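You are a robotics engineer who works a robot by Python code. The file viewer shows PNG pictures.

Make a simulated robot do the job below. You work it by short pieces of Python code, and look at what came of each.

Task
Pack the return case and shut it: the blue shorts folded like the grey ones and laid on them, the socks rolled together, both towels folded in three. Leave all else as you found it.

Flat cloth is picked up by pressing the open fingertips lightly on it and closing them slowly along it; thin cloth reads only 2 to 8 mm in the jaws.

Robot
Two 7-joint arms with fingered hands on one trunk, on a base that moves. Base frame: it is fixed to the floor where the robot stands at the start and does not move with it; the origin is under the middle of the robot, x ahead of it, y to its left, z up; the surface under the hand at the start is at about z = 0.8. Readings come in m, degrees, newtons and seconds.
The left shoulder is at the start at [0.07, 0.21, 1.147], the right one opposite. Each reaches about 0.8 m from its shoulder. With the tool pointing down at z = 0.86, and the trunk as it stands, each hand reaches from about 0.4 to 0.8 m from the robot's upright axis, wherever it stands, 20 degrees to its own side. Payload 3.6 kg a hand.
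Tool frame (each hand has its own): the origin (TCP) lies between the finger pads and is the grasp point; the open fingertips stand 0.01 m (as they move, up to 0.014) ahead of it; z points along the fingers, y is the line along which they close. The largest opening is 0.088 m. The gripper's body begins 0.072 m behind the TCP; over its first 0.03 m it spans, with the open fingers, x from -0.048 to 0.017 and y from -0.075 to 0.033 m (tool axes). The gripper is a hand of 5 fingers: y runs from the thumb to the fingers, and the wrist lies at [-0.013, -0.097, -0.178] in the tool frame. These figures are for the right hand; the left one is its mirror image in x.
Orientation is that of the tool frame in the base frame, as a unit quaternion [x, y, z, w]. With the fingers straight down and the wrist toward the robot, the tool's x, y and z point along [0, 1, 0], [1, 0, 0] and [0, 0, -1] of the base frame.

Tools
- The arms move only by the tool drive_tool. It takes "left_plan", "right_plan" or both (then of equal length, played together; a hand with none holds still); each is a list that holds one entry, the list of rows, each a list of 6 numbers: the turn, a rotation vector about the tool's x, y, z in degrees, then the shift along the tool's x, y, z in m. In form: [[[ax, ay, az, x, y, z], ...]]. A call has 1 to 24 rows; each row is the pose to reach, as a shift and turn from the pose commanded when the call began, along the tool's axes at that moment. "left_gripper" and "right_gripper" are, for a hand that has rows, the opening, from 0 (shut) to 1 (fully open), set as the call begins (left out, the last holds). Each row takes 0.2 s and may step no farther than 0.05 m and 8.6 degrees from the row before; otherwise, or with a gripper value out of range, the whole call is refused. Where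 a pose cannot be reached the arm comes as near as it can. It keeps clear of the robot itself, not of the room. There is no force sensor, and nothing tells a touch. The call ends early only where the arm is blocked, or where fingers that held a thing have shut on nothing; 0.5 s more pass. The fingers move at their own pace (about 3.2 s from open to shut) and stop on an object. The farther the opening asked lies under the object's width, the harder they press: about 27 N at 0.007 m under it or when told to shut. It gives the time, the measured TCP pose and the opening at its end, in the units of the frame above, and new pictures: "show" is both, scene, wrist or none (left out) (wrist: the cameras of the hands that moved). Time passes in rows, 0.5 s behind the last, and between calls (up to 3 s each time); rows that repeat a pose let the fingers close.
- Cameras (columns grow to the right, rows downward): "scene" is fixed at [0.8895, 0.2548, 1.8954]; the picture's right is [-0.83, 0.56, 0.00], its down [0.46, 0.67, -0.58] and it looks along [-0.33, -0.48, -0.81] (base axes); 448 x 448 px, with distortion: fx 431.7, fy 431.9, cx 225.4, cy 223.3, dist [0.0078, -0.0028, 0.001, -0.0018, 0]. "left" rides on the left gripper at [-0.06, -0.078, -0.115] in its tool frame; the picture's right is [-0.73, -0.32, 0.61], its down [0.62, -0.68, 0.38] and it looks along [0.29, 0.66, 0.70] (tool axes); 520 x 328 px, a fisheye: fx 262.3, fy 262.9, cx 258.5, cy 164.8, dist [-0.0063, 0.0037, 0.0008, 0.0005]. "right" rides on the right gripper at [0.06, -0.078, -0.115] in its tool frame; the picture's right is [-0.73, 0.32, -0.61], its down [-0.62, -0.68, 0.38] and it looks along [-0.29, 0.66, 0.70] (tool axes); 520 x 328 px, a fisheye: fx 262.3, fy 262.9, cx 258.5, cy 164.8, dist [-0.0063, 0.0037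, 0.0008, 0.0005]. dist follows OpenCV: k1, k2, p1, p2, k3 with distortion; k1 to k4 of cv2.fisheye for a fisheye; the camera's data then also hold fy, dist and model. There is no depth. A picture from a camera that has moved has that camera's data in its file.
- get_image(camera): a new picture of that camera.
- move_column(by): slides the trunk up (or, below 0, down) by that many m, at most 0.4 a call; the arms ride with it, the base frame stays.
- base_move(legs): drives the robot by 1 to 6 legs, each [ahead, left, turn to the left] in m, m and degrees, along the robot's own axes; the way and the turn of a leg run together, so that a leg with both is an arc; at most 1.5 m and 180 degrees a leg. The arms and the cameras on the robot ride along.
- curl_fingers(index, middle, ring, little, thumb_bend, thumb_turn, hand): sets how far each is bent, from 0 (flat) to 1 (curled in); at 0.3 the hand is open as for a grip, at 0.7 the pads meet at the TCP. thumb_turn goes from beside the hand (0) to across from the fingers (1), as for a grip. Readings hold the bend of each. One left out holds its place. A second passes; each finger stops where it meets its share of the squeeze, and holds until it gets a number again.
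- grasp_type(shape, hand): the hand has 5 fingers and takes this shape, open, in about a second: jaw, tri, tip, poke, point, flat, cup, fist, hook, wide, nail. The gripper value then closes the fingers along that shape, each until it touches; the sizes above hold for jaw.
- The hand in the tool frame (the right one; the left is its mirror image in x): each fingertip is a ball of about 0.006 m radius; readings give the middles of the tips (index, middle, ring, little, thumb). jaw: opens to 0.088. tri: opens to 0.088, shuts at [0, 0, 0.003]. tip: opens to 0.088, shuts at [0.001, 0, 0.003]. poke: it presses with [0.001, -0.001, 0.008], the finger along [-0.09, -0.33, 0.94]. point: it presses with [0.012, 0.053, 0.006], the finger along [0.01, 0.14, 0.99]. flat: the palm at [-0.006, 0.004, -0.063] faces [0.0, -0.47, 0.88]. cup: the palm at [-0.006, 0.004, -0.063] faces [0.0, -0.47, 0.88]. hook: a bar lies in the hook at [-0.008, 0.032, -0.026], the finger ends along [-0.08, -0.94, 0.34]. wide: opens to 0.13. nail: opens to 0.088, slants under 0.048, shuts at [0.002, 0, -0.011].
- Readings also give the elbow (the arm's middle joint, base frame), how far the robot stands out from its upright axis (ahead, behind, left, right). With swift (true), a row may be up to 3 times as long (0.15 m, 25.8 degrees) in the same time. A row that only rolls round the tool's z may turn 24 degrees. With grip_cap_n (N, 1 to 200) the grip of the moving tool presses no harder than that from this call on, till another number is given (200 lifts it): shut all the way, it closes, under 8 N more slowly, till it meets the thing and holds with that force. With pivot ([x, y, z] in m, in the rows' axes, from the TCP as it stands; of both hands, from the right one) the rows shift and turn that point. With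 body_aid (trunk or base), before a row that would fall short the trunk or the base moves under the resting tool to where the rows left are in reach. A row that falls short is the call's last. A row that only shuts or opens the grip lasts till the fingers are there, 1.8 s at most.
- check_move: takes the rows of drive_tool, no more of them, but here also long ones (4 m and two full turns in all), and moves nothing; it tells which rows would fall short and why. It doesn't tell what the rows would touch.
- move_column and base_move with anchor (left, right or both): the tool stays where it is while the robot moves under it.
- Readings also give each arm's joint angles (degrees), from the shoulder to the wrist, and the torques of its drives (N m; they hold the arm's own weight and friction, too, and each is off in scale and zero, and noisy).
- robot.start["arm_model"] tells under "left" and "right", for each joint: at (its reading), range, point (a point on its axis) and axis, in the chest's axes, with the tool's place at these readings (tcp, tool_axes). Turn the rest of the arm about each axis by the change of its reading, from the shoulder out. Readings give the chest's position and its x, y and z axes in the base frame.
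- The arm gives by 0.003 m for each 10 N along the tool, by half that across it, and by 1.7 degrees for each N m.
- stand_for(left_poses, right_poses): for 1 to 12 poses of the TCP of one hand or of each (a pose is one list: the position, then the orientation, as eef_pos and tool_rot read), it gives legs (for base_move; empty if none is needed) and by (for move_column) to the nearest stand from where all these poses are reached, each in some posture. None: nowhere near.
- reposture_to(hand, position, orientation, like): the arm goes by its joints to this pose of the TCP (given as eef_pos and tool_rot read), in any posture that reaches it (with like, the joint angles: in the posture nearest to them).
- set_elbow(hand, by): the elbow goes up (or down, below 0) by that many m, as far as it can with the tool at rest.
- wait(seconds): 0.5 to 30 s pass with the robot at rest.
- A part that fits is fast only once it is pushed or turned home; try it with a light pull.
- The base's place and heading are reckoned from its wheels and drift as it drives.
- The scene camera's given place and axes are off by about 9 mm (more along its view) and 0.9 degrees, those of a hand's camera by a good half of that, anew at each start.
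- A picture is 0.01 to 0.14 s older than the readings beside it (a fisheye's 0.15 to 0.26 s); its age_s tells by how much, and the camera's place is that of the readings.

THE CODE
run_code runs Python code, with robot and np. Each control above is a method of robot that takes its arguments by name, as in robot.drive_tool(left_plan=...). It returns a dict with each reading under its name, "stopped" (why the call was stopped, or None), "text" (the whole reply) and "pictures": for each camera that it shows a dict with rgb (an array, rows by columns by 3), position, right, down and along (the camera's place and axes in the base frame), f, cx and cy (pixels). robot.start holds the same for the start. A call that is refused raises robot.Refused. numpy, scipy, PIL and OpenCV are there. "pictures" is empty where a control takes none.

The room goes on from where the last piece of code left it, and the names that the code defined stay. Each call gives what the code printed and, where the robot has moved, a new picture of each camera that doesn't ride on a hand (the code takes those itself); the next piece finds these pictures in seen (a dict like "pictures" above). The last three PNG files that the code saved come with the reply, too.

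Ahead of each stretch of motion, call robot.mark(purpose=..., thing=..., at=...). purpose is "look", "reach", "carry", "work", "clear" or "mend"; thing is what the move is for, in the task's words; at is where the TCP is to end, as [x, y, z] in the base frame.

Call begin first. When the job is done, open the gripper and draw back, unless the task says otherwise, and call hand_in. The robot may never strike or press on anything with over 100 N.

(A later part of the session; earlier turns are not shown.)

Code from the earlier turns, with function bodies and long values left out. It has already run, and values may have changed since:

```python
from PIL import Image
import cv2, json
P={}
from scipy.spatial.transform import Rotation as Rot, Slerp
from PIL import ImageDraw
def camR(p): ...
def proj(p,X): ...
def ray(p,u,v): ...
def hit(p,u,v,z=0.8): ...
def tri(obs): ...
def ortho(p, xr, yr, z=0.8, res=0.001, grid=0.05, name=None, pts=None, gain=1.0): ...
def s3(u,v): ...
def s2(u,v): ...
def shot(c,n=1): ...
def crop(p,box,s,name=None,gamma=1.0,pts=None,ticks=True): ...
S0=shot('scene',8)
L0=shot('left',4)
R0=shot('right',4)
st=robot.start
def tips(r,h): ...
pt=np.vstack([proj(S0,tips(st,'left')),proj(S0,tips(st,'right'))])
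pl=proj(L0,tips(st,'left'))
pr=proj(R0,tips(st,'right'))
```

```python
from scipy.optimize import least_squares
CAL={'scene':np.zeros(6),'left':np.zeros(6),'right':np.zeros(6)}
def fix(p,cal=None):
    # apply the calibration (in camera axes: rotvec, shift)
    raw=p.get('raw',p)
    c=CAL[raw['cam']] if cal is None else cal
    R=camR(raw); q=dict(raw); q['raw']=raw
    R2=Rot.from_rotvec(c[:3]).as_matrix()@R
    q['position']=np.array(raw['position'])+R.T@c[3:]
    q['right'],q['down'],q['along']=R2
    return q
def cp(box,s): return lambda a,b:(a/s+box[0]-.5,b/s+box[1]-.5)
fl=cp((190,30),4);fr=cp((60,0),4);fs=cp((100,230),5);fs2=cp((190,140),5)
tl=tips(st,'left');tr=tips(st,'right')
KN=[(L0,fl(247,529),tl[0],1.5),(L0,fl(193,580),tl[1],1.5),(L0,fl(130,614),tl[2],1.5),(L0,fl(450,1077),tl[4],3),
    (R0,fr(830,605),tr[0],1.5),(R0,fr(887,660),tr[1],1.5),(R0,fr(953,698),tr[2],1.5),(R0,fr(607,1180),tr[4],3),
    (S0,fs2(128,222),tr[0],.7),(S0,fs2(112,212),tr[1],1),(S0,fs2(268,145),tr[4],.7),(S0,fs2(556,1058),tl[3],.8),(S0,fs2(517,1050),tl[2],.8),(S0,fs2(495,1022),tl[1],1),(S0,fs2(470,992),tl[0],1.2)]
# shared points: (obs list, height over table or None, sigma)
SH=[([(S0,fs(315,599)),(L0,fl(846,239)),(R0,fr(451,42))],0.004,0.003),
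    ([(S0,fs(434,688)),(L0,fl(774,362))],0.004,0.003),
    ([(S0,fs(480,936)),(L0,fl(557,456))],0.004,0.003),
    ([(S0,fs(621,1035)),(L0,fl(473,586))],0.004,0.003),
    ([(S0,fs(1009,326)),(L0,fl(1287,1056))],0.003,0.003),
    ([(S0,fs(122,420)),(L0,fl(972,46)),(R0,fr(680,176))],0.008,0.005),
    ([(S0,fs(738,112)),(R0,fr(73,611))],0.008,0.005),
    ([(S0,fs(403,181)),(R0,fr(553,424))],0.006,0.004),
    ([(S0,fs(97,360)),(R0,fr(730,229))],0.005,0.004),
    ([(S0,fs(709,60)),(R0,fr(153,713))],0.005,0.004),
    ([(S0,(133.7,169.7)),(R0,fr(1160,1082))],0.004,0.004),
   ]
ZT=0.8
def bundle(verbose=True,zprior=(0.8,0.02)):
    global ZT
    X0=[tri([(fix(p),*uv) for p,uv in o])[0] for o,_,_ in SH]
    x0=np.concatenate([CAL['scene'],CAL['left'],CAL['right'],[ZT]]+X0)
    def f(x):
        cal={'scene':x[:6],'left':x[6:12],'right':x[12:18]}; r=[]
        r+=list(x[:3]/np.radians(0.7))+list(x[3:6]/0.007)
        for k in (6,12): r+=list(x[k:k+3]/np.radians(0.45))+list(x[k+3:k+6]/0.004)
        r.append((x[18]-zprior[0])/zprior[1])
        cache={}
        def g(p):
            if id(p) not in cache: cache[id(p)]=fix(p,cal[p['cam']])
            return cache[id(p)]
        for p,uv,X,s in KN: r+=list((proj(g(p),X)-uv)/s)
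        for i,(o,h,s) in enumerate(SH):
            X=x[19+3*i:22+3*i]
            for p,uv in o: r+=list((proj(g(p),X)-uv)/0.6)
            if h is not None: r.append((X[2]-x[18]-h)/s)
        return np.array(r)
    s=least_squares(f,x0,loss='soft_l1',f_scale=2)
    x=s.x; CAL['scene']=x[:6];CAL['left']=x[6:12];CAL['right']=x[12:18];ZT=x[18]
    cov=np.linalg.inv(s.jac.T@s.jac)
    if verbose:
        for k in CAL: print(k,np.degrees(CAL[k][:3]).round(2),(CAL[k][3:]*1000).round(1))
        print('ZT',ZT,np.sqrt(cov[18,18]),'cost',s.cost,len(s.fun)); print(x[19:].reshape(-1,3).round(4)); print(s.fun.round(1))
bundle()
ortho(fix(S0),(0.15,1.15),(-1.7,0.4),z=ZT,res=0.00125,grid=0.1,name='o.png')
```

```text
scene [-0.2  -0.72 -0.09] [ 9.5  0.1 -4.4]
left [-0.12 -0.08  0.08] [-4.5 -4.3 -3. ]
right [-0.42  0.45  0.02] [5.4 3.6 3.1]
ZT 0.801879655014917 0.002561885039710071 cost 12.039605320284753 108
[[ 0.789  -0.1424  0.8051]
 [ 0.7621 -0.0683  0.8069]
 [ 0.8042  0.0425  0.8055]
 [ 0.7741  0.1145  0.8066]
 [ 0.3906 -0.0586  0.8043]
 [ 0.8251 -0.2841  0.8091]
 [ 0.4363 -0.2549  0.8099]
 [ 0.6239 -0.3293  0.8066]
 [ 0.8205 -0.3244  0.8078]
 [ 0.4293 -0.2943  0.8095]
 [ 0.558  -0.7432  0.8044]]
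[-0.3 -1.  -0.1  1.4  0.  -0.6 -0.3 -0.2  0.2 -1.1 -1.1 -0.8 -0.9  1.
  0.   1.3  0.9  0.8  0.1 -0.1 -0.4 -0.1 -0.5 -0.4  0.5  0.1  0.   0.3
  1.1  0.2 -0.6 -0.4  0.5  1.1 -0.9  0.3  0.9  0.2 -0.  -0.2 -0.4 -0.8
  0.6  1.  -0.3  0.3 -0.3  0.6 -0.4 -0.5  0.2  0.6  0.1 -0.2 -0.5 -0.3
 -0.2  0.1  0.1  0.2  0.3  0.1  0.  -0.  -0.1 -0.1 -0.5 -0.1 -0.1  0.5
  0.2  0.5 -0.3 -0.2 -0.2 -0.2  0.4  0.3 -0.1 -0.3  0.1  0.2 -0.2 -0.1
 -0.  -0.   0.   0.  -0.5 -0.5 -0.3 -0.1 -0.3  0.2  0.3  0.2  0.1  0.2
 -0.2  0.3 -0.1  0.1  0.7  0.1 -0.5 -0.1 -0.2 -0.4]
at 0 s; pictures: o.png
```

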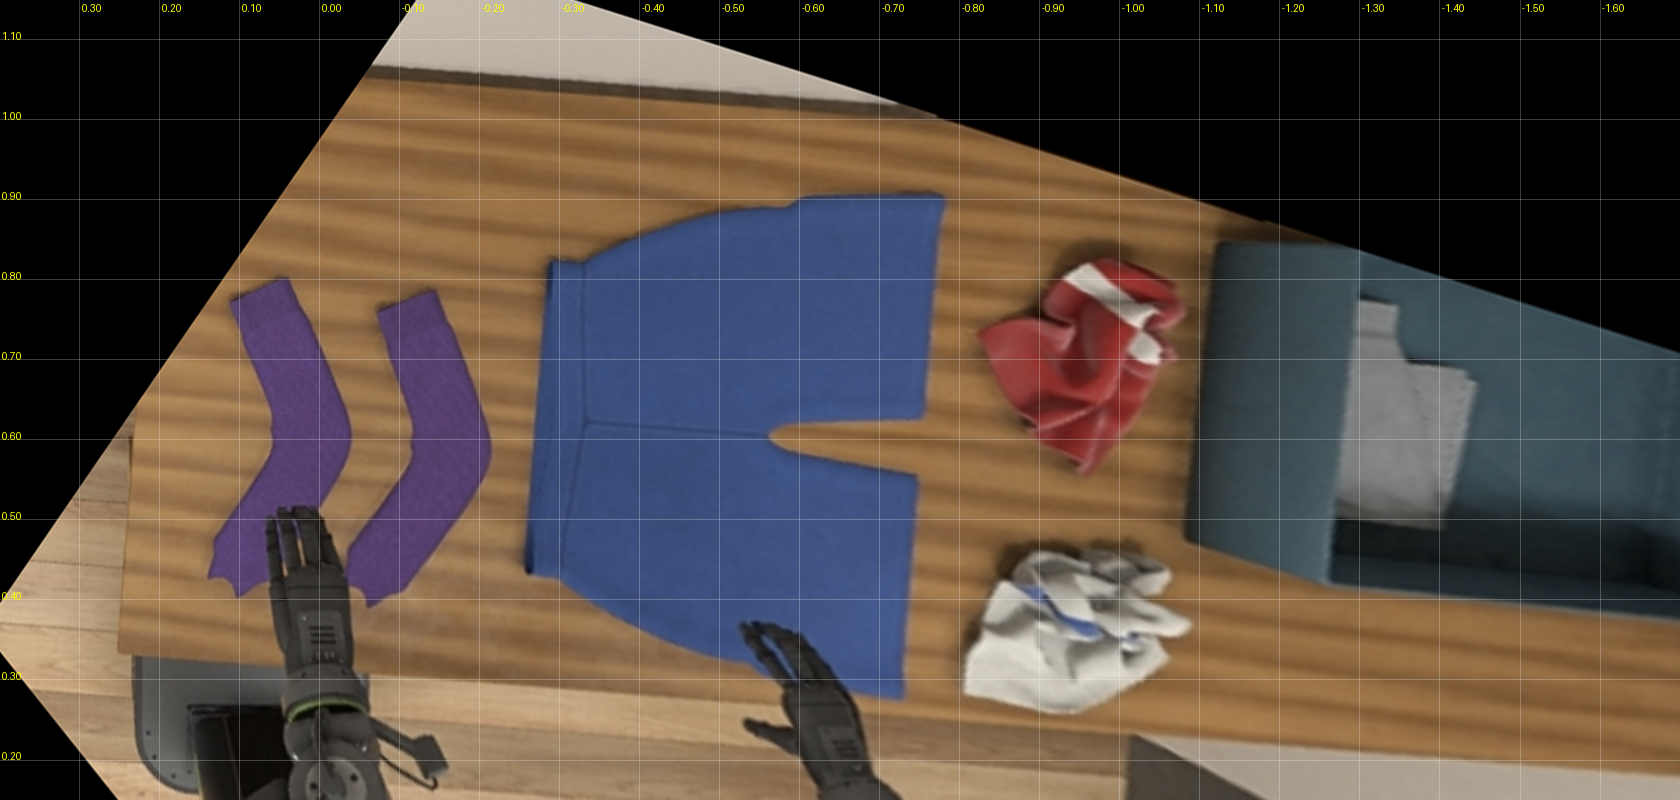

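```python
AM=robot.start['arm_model']
def fk(h,q,full=False):
    m=AM[h]; R=np.eye(3); t=np.zeros(3); pts=[];axs=[]
    for i in range(7):
        a=np.array(m['axis'][i]); a=a/np.linalg.norm(a); p=np.array(m['point'][i])
        pts.append(R@p+t); axs.append(R@a)
        Ri=Rot.from_rotvec(a*np.radians(q[i]-m['at'][i])).as_matrix()
        t=R@(p-Ri@p)+t; R=R@Ri
    P_=R@np.array(m['tcp'])+t; Rt=R@np.array(m['tool_axes']).T
    return (P_,Rt,np.array(pts),np.array(axs)) if full else (P_,Rt)
def ik(h,pos,R,q0=None,margin=3,it=80):
    m=AM[h]; lo=np.array(m['range'])[:,0]+margin; hi=np.array(m['range'])[:,1]-margin
    q=np.array(m['at'] if q0 is None else q0,float)
    for _ in range(it):
        P_,Rt,pts,axs=fk(h,q,True)
        e=np.concatenate([pos-P_,0.3*Rot.from_matrix(R@Rt.T).as_rotvec()])
        if np.linalg.norm(e)<3e-4: break
        J=np.vstack([np.cross(axs,P_-pts).T,0.3*axs.T])
        act=np.ones(7)
        for _2 in range(3):
            Ja=J*act; dq=Ja.T@np.linalg.solve(Ja@Ja.T+4e-4*np.eye(6),e)
            bl=((q<=lo+1e-6)&(dq<0))|((q>=hi-1e-6)&(dq>0))
            if not bl.any(): break
            act[bl]=0
        dq=np.degrees(dq); dq*=min(1,15/max(1e-9,np.abs(dq).max()))
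        q=np.clip(q+dq,lo,hi)
    return q,np.linalg.norm(e),pts[3]
RD=np.array([[0,1,0],[1,0,0],[0,0,-1.]])
def ori(yaw=0,pitch=0,roll=0):
    # yaw: heading of tool y (thumb->fingers); pitch>0: fingers point ahead (along tool y); roll>0: fingers point to the left of that heading
    return (Rot.from_euler('z',yaw,degrees=True)*Rot.from_euler('x',roll,degrees=True)*Rot.from_euler('y',-pitch,degrees=True)).as_matrix()@RD
print(ori(0,30,0)[:,2],ori(0,0,30)[:,2])
for h,q in (('left',st['left_joint angles']),('right',st['right_joint angles'])): print(fk(h,q)[0]+st['chest position'])
# reach map of right hand (chest frame), tool down
for yaw in (-45,0,45,90,135):
    print('yaw',yaw)
    for x in np.arange(0.8,0.19,-0.05):
        row=''
        for y in np.arange(0.3,-0.71,-0.1):
            q,e,el=ik('right',np.array([x,y,0.81-1.147]),ori(yaw),q0=[40,70,-50,90,70,-20,40],it=40)
            row+=' #' if e<0.002 else ' .'
        print('%.2f'%x,row)
```

```text
[ 0.5        0.        -0.8660254] [ 0.         0.5       -0.8660254]
[0.56000977 0.08504661 1.10823047]
[ 0.40282085 -0.39938138  0.9955284 ]
yaw -45
0.80  . . . . . . . . . . .
0.75  . . . . . . . . . . .
0.70  . . . . # # # # . . .
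0.65  . . . # # # # # # . .
0.60  . . . # # # # # # # .
0.55  . . . # # # # # # # .
0.50  . . . # # # # # # # #
0.45  . . . # # # # # # # #
0.40  . . . # # . # # # # #
0.35  . . . . . . . # # # #
0.30  . . . . . . . # # # #
0.25  . . . . . . . . # # #
0.20  . . . . . . . . # # #
yaw 0
0.80  . . . . . . . . . . .
0.75  . . . . . . . . . . .
0.70  . . . # # # # # . . .
0.65  . . # # # # # # # . .
0.60  . . # # # # # # # . .
0.55  . . # # # # # # # # .
0.50  . # # # # # # # # # .
0.45  . # # # # # # # # # #
0.40  . . # # # # # # # # #
0.35  . . # # # . # # # # #
0.30  . . . # . . . # # # #
0.25  . . . # . . . # # # #
0.20  . . # # . . . # # # #
yaw 45
0.80  . . . . . . . . . . .
0.75  . . . . . . . . . . .
0.70  . . . . # # . . . . .
0.65  . . # # # # # . . . .
0.60  . . # # # # # # . . .
0.55  . # # # # # # # # . .
0.50  . # # # # # # # # . .
0.45  . # # # # # # # # # .
0.40  . # # # # # # # # # .
0.35  . # # # # # # # # # .
0.30  . # # # . . # # # # .
0.25  . # # . . . # # # # .
0.20  . # # . . . . # # # .
yaw 90
0.80  . . . . . . . . . . .
0.75  . . . . . . . . . . .
0.70  . . . . . . . . . . .
0.65  . . . . . . . . . . .
0.60  . . . # # # # . . . .
0.55  . . # # # # # . . . .
0.50  . # # # # # # # . . .
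0.45  . # # # # # # # . . .
0.40  . # # # # # # # # . .
0.35  # # # # # # # # # . .
0.30  # # # # # # # # # . .
0.25  # # # # . # # # # . .
0.20  # # # . . . # # # # .
yaw 135
0.80  . . . . . . . . . . .
0.75  . . . . . . . . . . .
0.70  . . . . . . . . . . .
0.65  . . . . . . . . . . .
0.60  . . . . . . . . . . .
0.55  . . . . . . . . . . .
0.50  . . # # # # . . . . .
0.45  . . # # # # # . . . .
0.40  . # # # # # # # . . .
0.35  . # # # # # # # . . .
0.30  . # # # # # # # . . .
0.25  . # # # # # # # # . .
0.20  . # # # # # # # # . .
at 0 s; pictures: none, as the robot has not moved
```

```python
S=fix(S0)
pp=[proj(S,[0,0,z]) for z in np.arange(0,1.35,0.1)]+[proj(S,[0.1,0.1,z]) for z in np.arange(0,1.35,0.1)]
crop(S0,(300,90,448,400),4,'a.png',gamma=0.45,pts=pp)
for z in (0.0,0.1,0.2,0.3): print(z,[hit(S,u,v,z).round(2) for u,v in [(396,367),(426,335),(416,311),(328,280),(393,333),(365,305),(408,318)]])
for z in (0.9,1.0,1.1,1.2,1.3): print(z,[hit(S,u,v,z).round(2) for u,v in [(380,170),(384,201),(440,248),(395,135),(440,110)]])
print(robot.stand_for(left_poses=[[0.81,-0.3,0.81,0.707,0.707,0,0]],right_poses=[[0.88,-0.75,0.81,0.707,0.707,0,0]]))
```

```text
0.0 [array([-0.09,  0.21,  0.  ]), array([-0.31,  0.18, -0.  ]), array([-0.37,  0.08,  0.  ]), array([-0.13, -0.28,  0.  ]), array([-0.19,  0.09,  0.  ]), array([-0.19, -0.08,  0.  ]), array([-0.31,  0.08,  0.  ])]
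0.1 [array([-0.04,  0.21,  0.1 ]), array([-0.25,  0.19,  0.1 ]), array([-0.3 ,  0.09,  0.1 ]), array([-0.08, -0.25,  0.1 ]), array([-0.14,  0.1 ,  0.1 ]), array([-0.13, -0.06,  0.1 ]), array([-0.24,  0.09,  0.1 ])]
0.2 [array([0.02, 0.21, 0.2 ]), array([-0.19,  0.19,  0.2 ]), array([-0.23,  0.1 ,  0.2 ]), array([-0.02, -0.22,  0.2 ]), array([-0.08,  0.11,  0.2 ]), array([-0.07, -0.04,  0.2 ]), array([-0.18,  0.1 ,  0.2 ])]
0.3 [array([0.07, 0.22, 0.3 ]), array([-0.12,  0.2 ,  0.3 ]), array([-0.17,  0.11,  0.3 ]), array([ 0.03, -0.2 ,  0.3 ]), array([-0.02,  0.12,  0.3 ]), array([-0.02, -0.03,  0.3 ]), array([-0.12,  0.11,  0.3 ])]
0.9 [array([-0.05, -0.22,  0.9 ]), array([ 0.03, -0.13,  0.9 ]), array([0.03, 0.08, 0.9 ]), array([-0.21, -0.3 ,  0.9 ]), array([-0.44, -0.3 ,  0.9 ])]
1.0 [array([ 0.04, -0.17,  1.  ]), array([ 0.12, -0.09,  1.  ]), array([0.11, 0.1 , 1.  ]), array([-0.1 , -0.25,  1.  ]), array([-0.31, -0.25,  1.  ])]
1.1 [array([ 0.14, -0.12,  1.1 ]), array([ 0.2 , -0.05,  1.1 ]), array([0.2 , 0.11, 1.1 ]), array([ 0.01, -0.19,  1.1 ]), array([-0.18, -0.19,  1.1 ])]
1.2 [array([ 0.23, -0.08,  1.2 ]), array([ 0.29, -0.01,  1.2 ]), array([0.28, 0.13, 1.2 ]), array([ 0.12, -0.13,  1.2 ]), array([-0.04, -0.13,  1.2 ])]
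1.3 [array([ 0.32, -0.03,  1.3 ]), array([0.37, 0.03, 1.3 ]), array([0.37, 0.15, 1.3 ]), array([ 0.23, -0.08,  1.3 ]), array([ 0.09, -0.08,  1.3 ])]
{'stopped': None, 'text': 'legs: [[0.3, -0.375, 0.0]]\nby: 0.0', 'legs': [[0.3, -0.375, 0.0]], 'by': 0.0, 'pictures': {}}
at 0 s; pictures: scene, a.png
```

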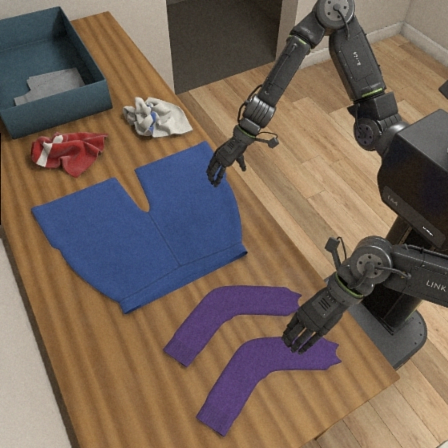

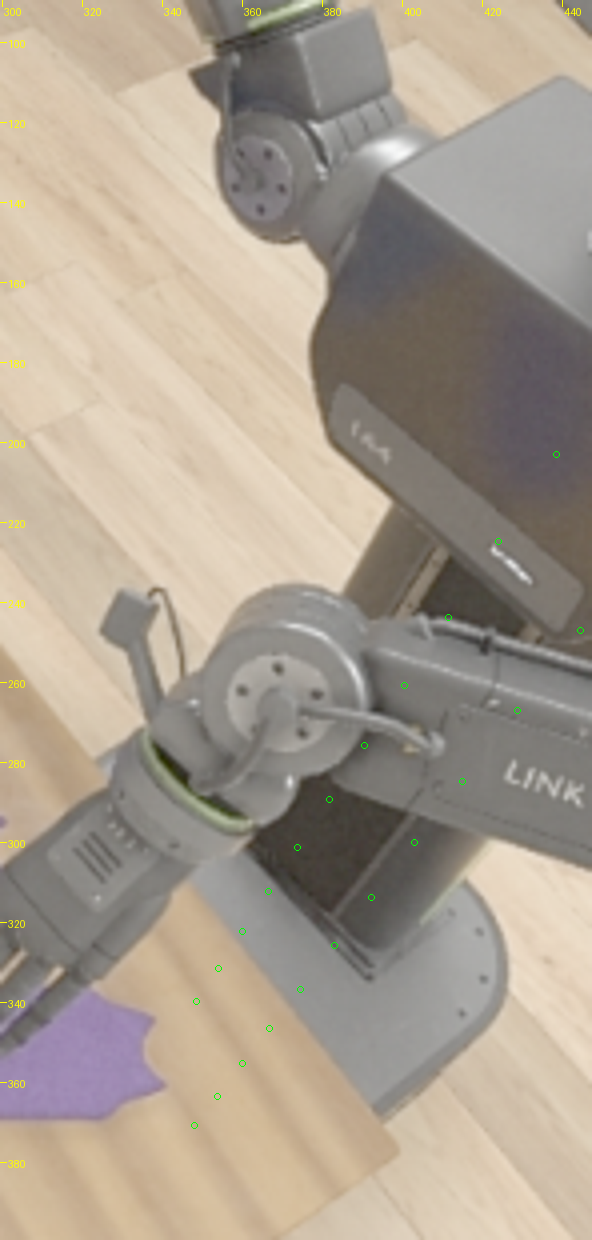

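```python
from scipy.interpolate import PchipInterpolator
TH=np.radians(-4.4)
def T(u,v,z=0.8): return np.array([u*np.cos(TH)-v*np.sin(TH),u*np.sin(TH)+v*np.cos(TH),z])
def Ti(p): return np.array([p[0]*np.cos(TH)+p[1]*np.sin(TH),-p[0]*np.sin(TH)+p[1]*np.cos(TH),p[2]])
def O(yaw=0,pitch=0,roll=0): return ori(yaw+np.degrees(TH),pitch,roll)
last=dict(robot.start); CMD={}
def meas(h,r=None):
    r=r or last; return np.array(r[h+'_eef_pos']),Rot.from_quat(r[h+'_tool_rot']).as_matrix()
def sync(hs=('left','right')):
    for h in hs: CMD[h]=meas(h)
sync()
def upd(r):
    last.update({k:v for k,v in r.items() if k!='pictures'})
    if r.get('stopped'): print('STOPPED:',r['stopped'])
def ypr(R):
    e=Rot.from_matrix(R@RD.T).as_euler('ZXY',degrees=True); return np.array([e[0]-np.degrees(TH),-e[2],e[1]]).round(1)
def status(hs=('left','right')):
    for h in hs:
        p,R=meas(h); print(h,'uvz',Ti(p).round(4),'ypr',ypr(R),'err mm',((Ti(p)-Ti(CMD[h][0]))*1000).round(1),'gap',last[h+'_finger_gap'],'q',last[h+'_joint angles'],'elb',last[h+'_elbow'])
    b=last['robot x, y, heading']; print('base',Ti([b[0],b[1],0])[:2].round(3),round(b[2]-np.degrees(TH),1),'chest z',last['chest position'][2],'t',last['t'])
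def sample(ways,v=0.04,w=7.5,ease=True):
    # ways: hand -> list of (pos,R); smooth path from the commanded pose through them
    hs=list(ways); K=len(ways[hs[0]]); W={h:[CMD[h]]+list(ways[h]) for h in hs}
    vs=np.broadcast_to(v,(K,))
    d=np.array([max(max(np.linalg.norm(W[h][i+1][0]-W[h][i][0])/vs[i],np.degrees(Rot.from_matrix(W[h][i+1][1]@W[h][i][1].T).magnitude())/w) for h in hs) for i in range(K)])
    d=np.maximum(d,0.3); t=np.concatenate([[0],np.cumsum(d)]); n=int(np.ceil(t[-1]))
    while True:
        s=np.arange(0,n+1)/n
        if ease and n>3: s=0.75*s+0.25*(3*s**2-2*s**3)
        ts=np.clip(s*t[-1],0,t[-1]); out={}; ok=True
        for h in hs:
            ps=PchipInterpolator(t,np.array([a for a,b in W[h]]))(ts); Rs=Slerp(t,Rot.from_matrix([b for a,b in W[h]]))(ts)
            if np.linalg.norm(np.diff(ps,axis=0),axis=1).max()>0.049 or np.degrees((Rs[1:]*Rs[:-1].inv()).magnitude()).max()>8.45: ok=False
            out[h]=list(zip(ps[1:],Rs[1:].as_matrix()))
        if ok: return out
        n+=1
def rows(h,poses):
    p0,R0=CMD[h]
    return [[float(x) for x in np.concatenate([Rot.from_matrix(R0.T@R).as_rotvec(degrees=True),R0.T@(p-p0)])] for p,R in poses]
def play(out,lg=None,rg=None,**kw):
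    hs=list(out); n=len(out[hs[0]]); k=int(np.ceil(n/24)); m=int(np.ceil(n/k))
    for i in range(0,n,m):
        a=dict(kw)
        for h in hs:
            a[h+'_plan']=[rows(h,out[h][i:i+m])]
            g=lg if h=='left' else rg
            if g is not None and i==0: a[h+'_gripper']=g
        r=robot.drive_tool(**a); upd(r)
        for h in hs: CMD[h]=out[h][i:i+m][-1]
        bad=[h for h in hs if np.linalg.norm(meas(h)[0]-CMD[h][0])>0.015]
        if r.get('stopped') or bad:
            print('SHORT',bad,r['text'][:600]); sync(hs); raise RuntimeError('stopped')
    return r
def go(L=None,R=None,lg=None,rg=None,v=0.04,w=7.5,hold=0,**kw):
    ways={}
    if L is not None: ways['left']=L
    if R is not None: ways['right']=R
    out=sample(ways,v,w)
    for h in out: out[h]+=[out[h][-1]]*hold
    return play(out,lg,rg,**kw)
def check(L=None,R=None):
    a={}
    if L is not None: a['left_plan']=[rows('left',L)]
    if R is not None: a['right_plan']=[rows('right',R)]
    print(robot.check_move(**a)['text'])
def grip(lg=None,rg=None,n=1,**kw):
    out={h:[CMD[h]]*n for h,g in(('left',lg),('right',rg)) if g is not None}
    return play(out,lg,rg,**kw)
def mark(p,thing,at): robot.mark(purpose=p,thing=thing,at=[round(float(x),3) for x in at])
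def leg_to(u,v,hd=0,frm=None):
    b=frm or last['robot x, y, heading']; tgt=T(u,v); dh=hd+np.degrees(TH)-b[2]
    a=np.radians(b[2]+dh/2); d=tgt[:2]-np.array(b[:2]); k=1/np.sinc(np.radians(dh)/2/np.pi)
    return [float(k*(d[0]*np.cos(a)+d[1]*np.sin(a))),float(k*(-d[0]*np.sin(a)+d[1]*np.cos(a))),float(dh)]
def base_to(u,v,hd=0,**kw):
    r=robot.base_move(legs=[leg_to(u,v,hd)],**kw); upd(r); sync(); return r
def orthoT(p,ur,vr,z=0.8,res=0.001,grid=0.05,name=None,pts=None,gamma=1.0):
    us=np.arange(ur[1],ur[0],-res); vs=np.arange(vr[1],vr[0],-res)
    U,V=np.meshgrid(us,vs,indexing='ij')
    uv=proj(p,np.stack([U*np.cos(TH)-V*np.sin(TH),U*np.sin(TH)+V*np.cos(TH),np.full_like(U,z)],-1)).astype(np.float32)
    img=cv2.remap(p['rgb'],uv[...,0],uv[...,1],cv2.INTER_CUBIC)
    im=Image.fromarray(((img/255.)**gamma*255).astype(np.uint8))
    if grid:
        d=ImageDraw.Draw(im,'RGBA')
        for x in np.arange(np.ceil(ur[0]/grid)*grid,ur[1],grid):
            r=(ur[1]-x)/res; d.line([(0,r),(im.width,r)],fill=(255,255,255,45)); d.text((2,r-10),'%.2f'%x,fill=(255,255,0,255))
        for y in np.arange(np.ceil(vr[0]/grid)*grid,vr[1],grid):
            c=(vr[1]-y)/res; d.line([(c,0),(c,im.height)],fill=(255,255,255,45)); d.text((c+2,2),'%.2f'%y,fill=(255,255,0,255))
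        if pts is not None:
            for q in pts:
                c=(vr[1]-q[1])/res; r=(ur[1]-q[0])/res; d.ellipse([c-3,r-3,c+3,r+3],outline=(0,255,0,255))
    if name: im.save(name)
    return im
orthoT(fix(S0),(0.25,1.1),(-1.15,0.3),z=0.805,res=0.001,name='o.png')
print(leg_to(0.27,-0.47))
mark('reach','blue shorts',T(0.83,-0.39,1.1))
r=base_to(0.27,-0.47); print(r['text']); status()
```

```text
[0.252910168060425, -0.47841355030881594, -4.6000000000000005]
t: 3.2
left_eef_pos: [0.8035, -0.4398, 1.1062]
left_tool_rot: [0.729, 0.685, -0.001, -0.001]
left_finger_gap: 0.0877
left_shape: jaw
left_bend: [0.3, 0.3, 0.3, 0.3, 0.3, 0.97]
left_fingertips: [[-0.0049, 0.0492, 0.002], [0.0093, 0.0495, 0.0028], [0.0235, 0.0498, -0.0001], [0.0365, 0.0483, -0.0159], [0.0005, -0.0501, 0.0012]]
left_joint angles: [127.2, 29.9, -113.4, 99.4, 86.2, -67.1, 70.2]
left_joint torques: [13.77, -1.55, 4.58, -2.73, -0.17, 0.05, 0.19]
left_elbow: [0.558, -0.17, 1.306]
right_eef_pos: [0.6155, -0.9134, 0.994]
right_tool_rot: [0.729, 0.685, -0.001, -0.001]
right_finger_gap: 0.0877
right_shape: jaw
right_bend: [0.3, 0.3, 0.3, 0.3, 0.3, 0.97]
right_fingertips: [[0.0045, 0.0487, 0.0021], [-0.0091, 0.0504, 0.0027], [-0.0229, 0.05, 0.0003], [-0.0363, 0.048, -0.0161], [-0.0007, -0.0495, 0.0002]]
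right_joint angles: [5.8, 133.8, -30.2, 129.0, 86.3, -15.9, 42.2]
right_joint torques: [3.7, 6.73, 3.37, -1.42, 0.0, 0.28, 0.07]
right_elbow: [0.284, -0.936, 1.35]
trunk travel left (down, up): [-0.683, 0.257]
robot x, y, heading: [0.2366, -0.4888, -3.7]
stands out: [0.63, 0.27, 0.41, 0.51]
chest position: [0.2394, -0.4903, 1.1466]
chest axes: [[0.998, -0.063, -0.0017], [0.063, 0.998, -0.0005], [0.0018, 0.0004, 1.0]]
left uvz [ 0.8349 -0.3769  1.1062] ypr [ 0.8 -0.2 -0. ] err mm [0. 0. 0.] gap 0.0877 q [127.2, 29.9, -113.4, 99.4, 86.2, -67.1, 70.2] elb [0.558, -0.17, 1.306]
right uvz [ 0.6838 -0.8635  0.994 ] ypr [ 0.8 -0.2 -0. ] err mm [0. 0. 0.] gap 0.0877 q [5.8, 133.8, -30.2, 129.0, 86.3, -15.9, 42.2] elb [0.284, -0.936, 1.35]
base [ 0.273 -0.469] 0.7 chest z 1.1466 t 3.2
at 3 s; pictures: scene, o.png
```

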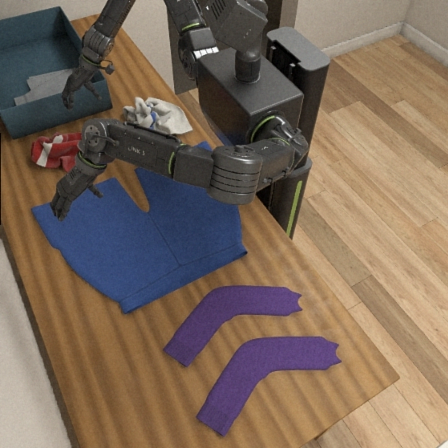

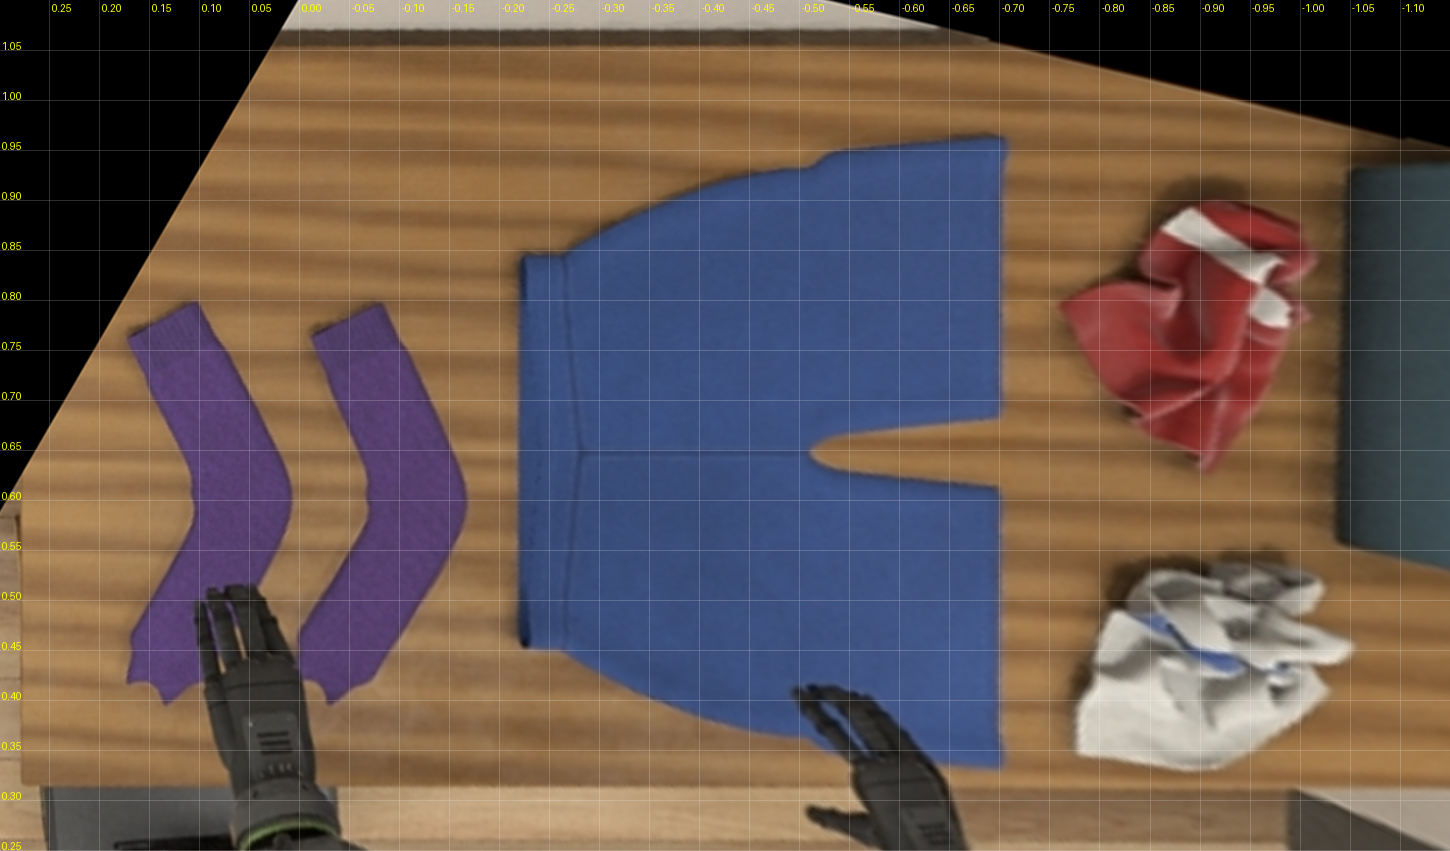

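```python
def look(c,n=2,s=2.5,name=None,gamma=0.75,pts=None):
    p=shot(c,n); h,w=p['rgb'].shape[:2]
    crop(p,(0,0,w,h),s,name or c+'.png',gamma=gamma,pts=None if pts is None else proj(fix(p),pts)); return p
L1=look('left');R1=look('right');S1=look('scene',4,3); r1=dict(last)
```

```text
at 3 s; pictures: left.png, right.png, scene.png
```

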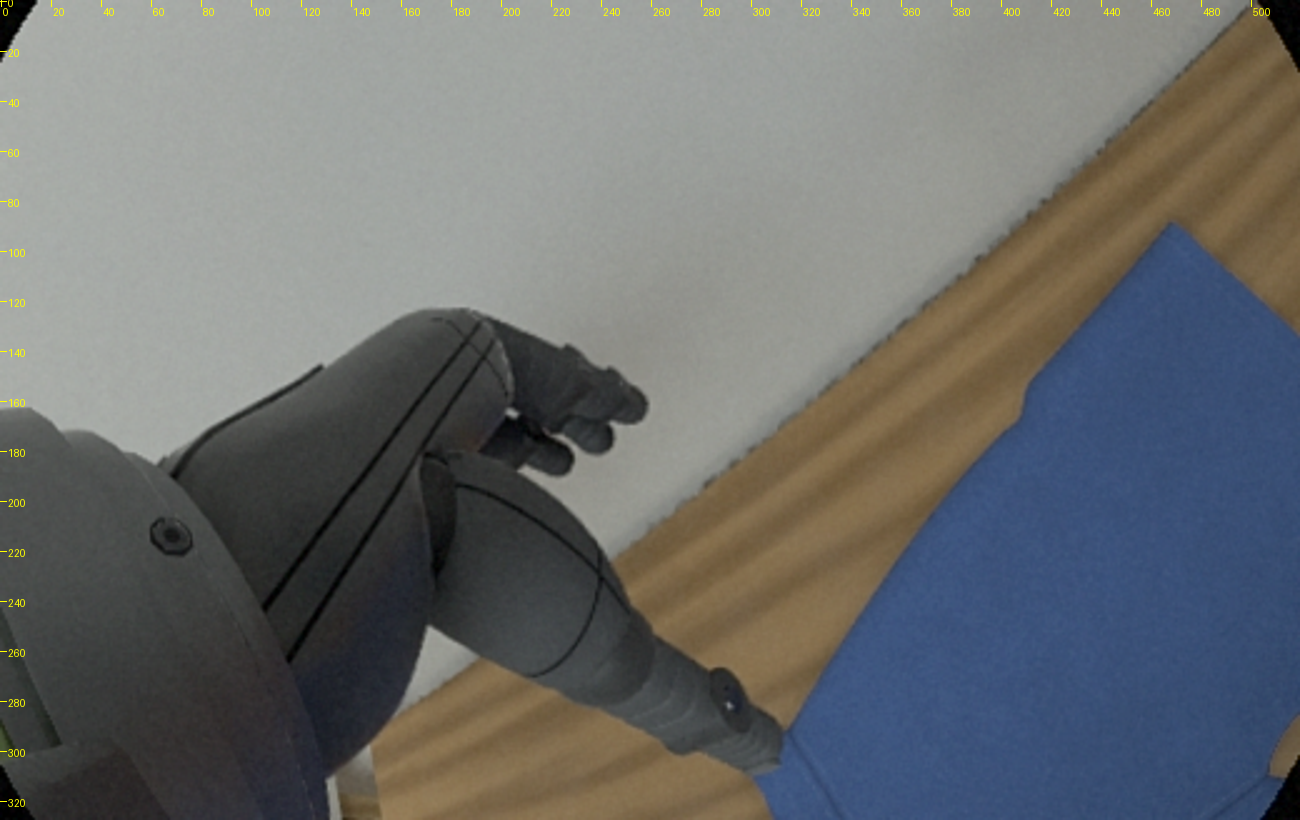

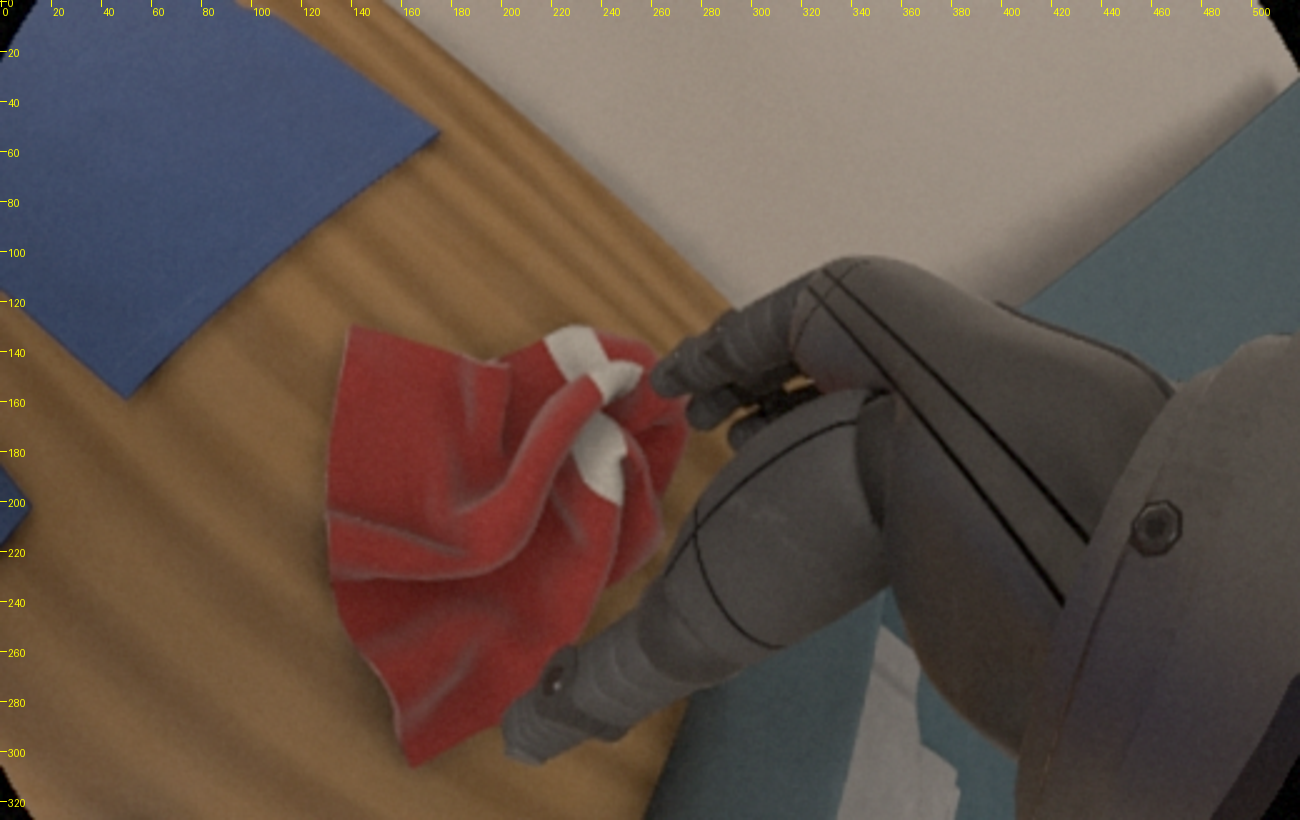

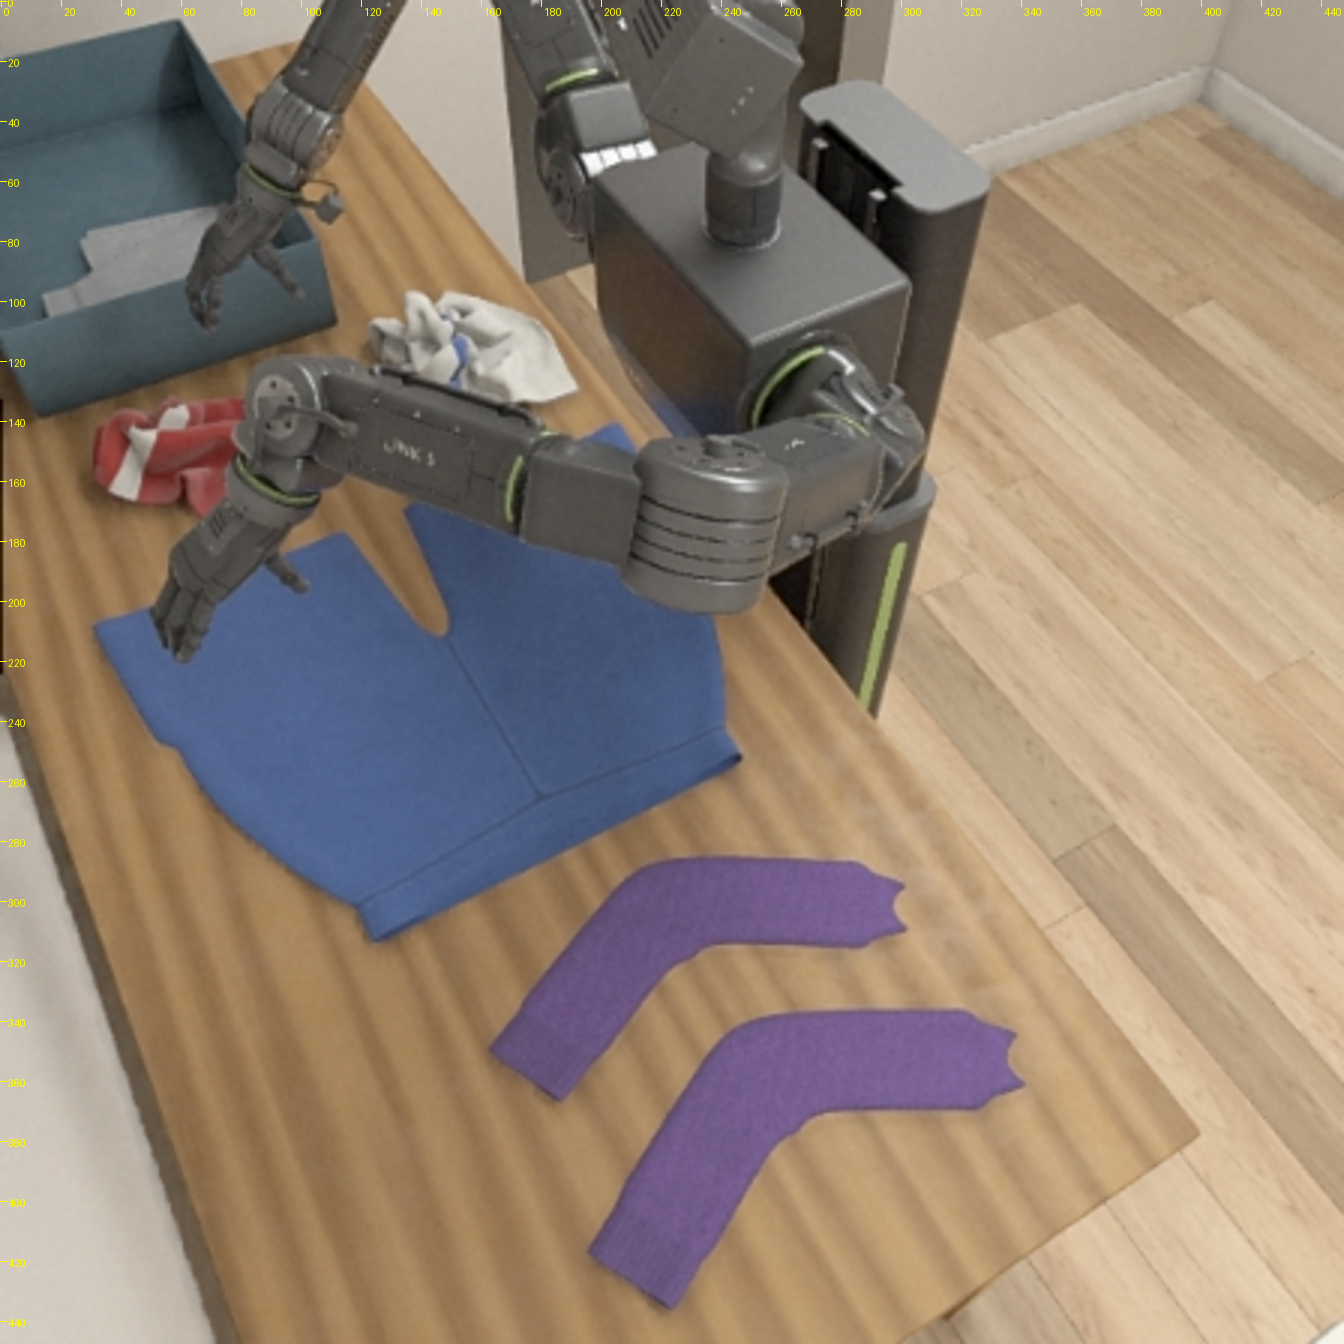

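```python
CAMT={'left':(np.array([-0.06,-0.078,-0.115]),),'right':(np.array([0.06,-0.078,-0.115]),)}
def camtool(p,r,h):
    pos,R=meas(h,r); f=fix(p); return R.T@(f['position']-pos),camR(f)@R
CT={'left':camtool(L1,r1,'left'),'right':camtool(R1,r1,'right')}
def vcam(h,pos,R):
    q=dict(L1 if h=='left' else R1); q['position']=pos+R@CT[h][0]; q['right'],q['down'],q['along']=CT[h][1]@R.T; return q
G=np.array([T(0.6,-1.07),T(0.88,-1.07),T(0.88,-1.3),T(0.6,-1.37),T(0.8,-1.38),T(0.95,-1.05,1.3),T(0.95,-1.55,1.3)])
for yaw,pit in ((-60,0),(-75,0),(-80,10)):
    pose=(T(0.64,-1.09,1.12),O(yaw,pit)); print(yaw,proj(vcam('right',*pose),G).round().tolist())
    check(R=[pose])
```

```text
-60 [[137.0, 287.0], [73.0, 134.0], [178.0, 110.0], [259.0, 215.0], [221.0, 134.0], [-10000.0, -10000.0], [381.0, -48.0]]
every row is in reach
right fingertips at the last pose, as now bent (base frame): [[0.579, -1.179, 1.118], [0.567, -1.186, 1.117], [0.554, -1.192, 1.12], [0.542, -1.196, 1.136], [0.532, -1.092, 1.119]]
-75 [[143.0, 286.0], [43.0, 149.0], [142.0, 98.0], [244.0, 185.0], [190.0, 112.0], [-10000.0, -10000.0], [331.0, -97.0]]
every row is in reach
right fingertips at the last pose, as now bent (base frame): [[0.567, -1.184, 1.118], [0.554, -1.187, 1.117], [0.54, -1.19, 1.12], [0.527, -1.19, 1.135], [0.544, -1.088, 1.119]]
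-80 [[131.0, 314.0], [12.0, 180.0], [108.0, 122.0], [217.0, 202.0], [156.0, 134.0], [-10000.0, -10000.0], [286.0, -81.0]]
every row is in reach
right fingertips at the last pose, as now bent (base frame): [[0.563, -1.185, 1.126], [0.549, -1.187, 1.125], [0.535, -1.188, 1.128], [0.522, -1.184, 1.144], [0.549, -1.088, 1.11]]
at 3 s; pictures: scene
```

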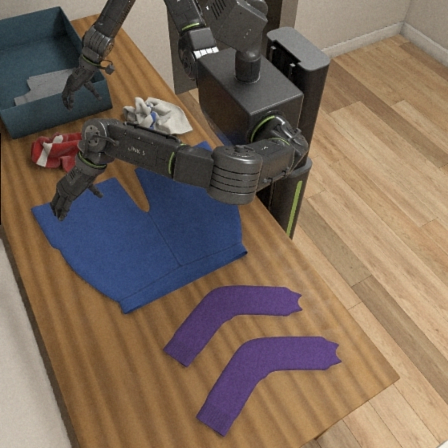

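```python
pose=(T(0.64,-1.10,1.11),O(-62,3))
mark('look','grey shorts',pose[0])
go(R=[(T(0.665,-0.95,1.08),O(-28,1)),pose]); status(['right'])
R2=look('right',4); r2=dict(last)
orthoT(fix(R2),(0.5,1.0),(-1.55,-1.0),z=0.815,res=0.0005,name='o.png',gamma=0.8)
```

```text
right uvz [ 0.6398 -1.1014  1.1089] ypr [-62.1   2.9   0.2] err mm [-0.2 -1.4 -1.1] gap 0.0877 q [22.7, 130.4, -35.9, 100.8, 89.5, -55.0, 64.4] elb [0.229, -0.946, 1.328]
base [ 0.273 -0.469] 0.7 chest z 1.1468 t 6.2
at 6 s; pictures: scene, right.png, o.png
```

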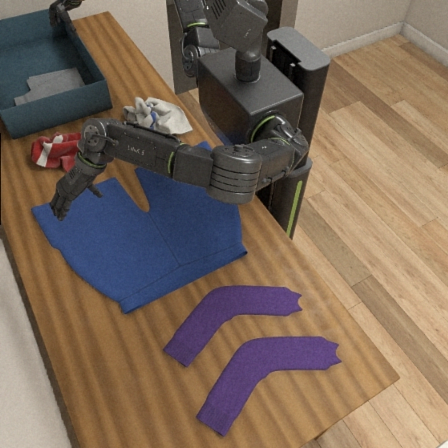

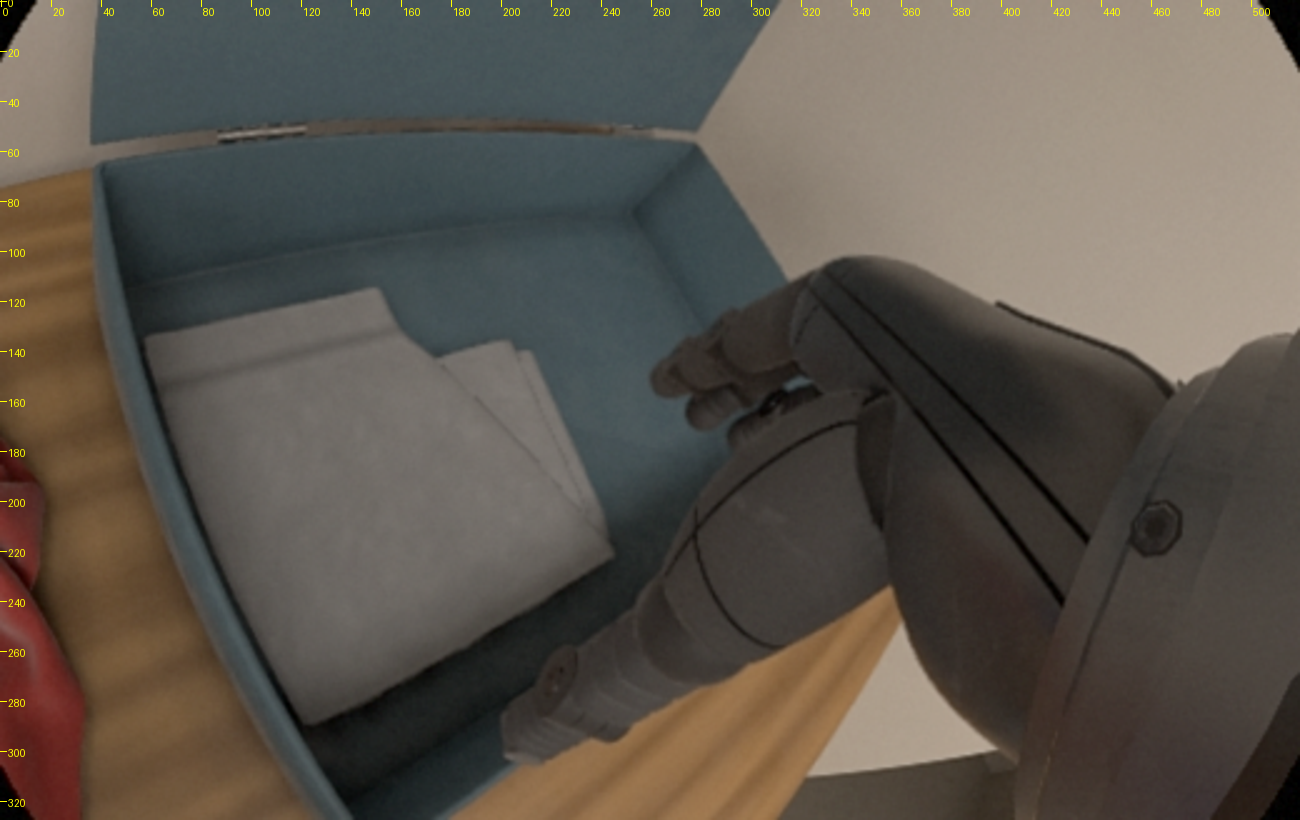

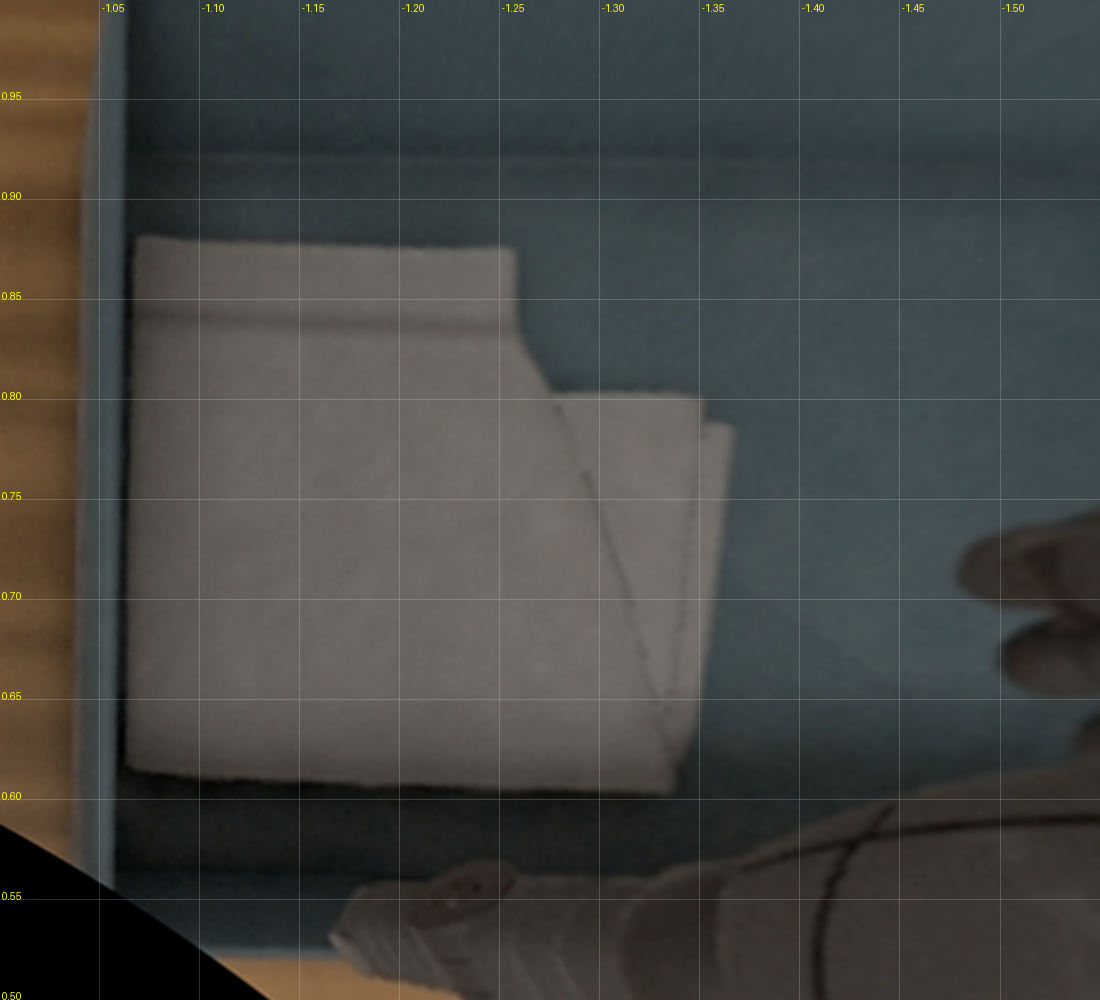

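```python
pL=(T(0.828,-0.243,0.865),O(0)); pR=(T(0.943,-0.680,0.865),O(0))
check(L=[pL,(T(0.828,-0.243,0.808),O(0))],R=[pR,(T(0.943,-0.68,0.808),O(0))])
mark('reach','blue shorts',T(0.943,-0.68,0.81))
go(L=[(T(0.83,-0.28,0.98),O(0)),pL],R=[(T(0.84,-0.80,1.0),O(-22)),pR],lg=0.45,rg=0.45); status()
print(last['left_fingertips'],last['right_fingertips'],last['left_joint torques'],last['right_joint torques'])
L3=look('left');R3=look('right');S3=shot('scene',3); r3=dict(last)
def side(ims,name):
    W=sum(i.width for i in ims)+6*(len(ims)-1);H=max(i.height for i in ims); o=Image.new('RGB',(W,H)); x=0
    for i in ims: o.paste(i,(x,0)); x+=i.width+6
    o.save(name)
side([orthoT(fix(L3),(0.75,1.0),(-0.4,-0.15),z=0.805,res=0.0004,gamma=0.7),orthoT(fix(R3),(0.8,1.05),(-0.78,-0.53),z=0.805,res=0.0004,gamma=0.7)],'o.png')
```

```text
right hand would fall short: row 1, 2 (row 1: joint 1, 2 at its end (1 is at the shoulder); short by 0.05 m and 5.0 degrees; another posture of the arm reaches the last pose; with body_aid the robot looks for a place from which the rows are in reach)
left fingertips at the last pose, as now bent (base frame): [[0.855, -0.315, 0.806], [0.857, -0.301, 0.805], [0.858, -0.287, 0.808], [0.857, -0.274, 0.824], [0.757, -0.303, 0.807]]
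right fingertips at the last pose, as now bent (base frame): [[0.937, -0.75, 0.806], [0.937, -0.764, 0.805], [0.936, -0.778, 0.808], [0.933, -0.791, 0.824], [0.838, -0.747, 0.807]]
SHORT ['left', 'right'] t: 10.3
left_eef_pos: [0.8073, -0.3114, 0.8853]
left_tool_rot: [0.735, 0.678, -0.001, -0.001]
left_finger_gap: 0.0391
left_shape: jaw
left_bend: [0.53, 0.53, 0.52, 0.52, 0.53, 1.0]
left_fingertips: [[-0.005, 0.0257, 0.0029], [0.009, 0.0249, 0.0025], [0.0229, 0.0259, -0.0001], [0.0362, 0.0277, -0.0097], [-0.0004, -0.0273, 0.003]]
left_joint angles: [104.5, 50.0, -124.3, 108.5, 51.7, -49.2, 76.8]
left_joint torques: [14.04, -1.18, 4.94, -0.38, -0.15, 0.03, 0.11]
left_elbow: [0.547, -0.079, 1.186]
right_eef_pos: [0.8634, -0.7742, 0.9014]
right_tool_rot: [0.763, 0.647, 0.002, 0.001]
right_finger_g
Traceback (most recent call last):
  File "code12", line 5, in <module>
    go(L=[(T(0.83,-0.28,0.98),O(0)),pL],R=[(T(0.84,-0.80,1.0),O(-22)),pR],lg=0.45,rg=0.45); status()
    ~~^^^^^^^^^^^^^^^^^^^^^^^^^^^^^^^^^^^^^^^^^^^^^^^^^^^^^^^^^^^^^^^^^^^^^^^^^^^^^^^^^^^^
  File "code8", line 61, in go
    return play(out,lg,rg,**kw)
  File "code8", line 53, in play
    print('SHORT',bad,r['text'][:600]); sync(hs); raise RuntimeError('stopped')
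                                                  ^^^^^^^^^^^^^^^^^^^^^^^^^^^^^
RuntimeError: stopped
at 10 s; pictures: scene
```

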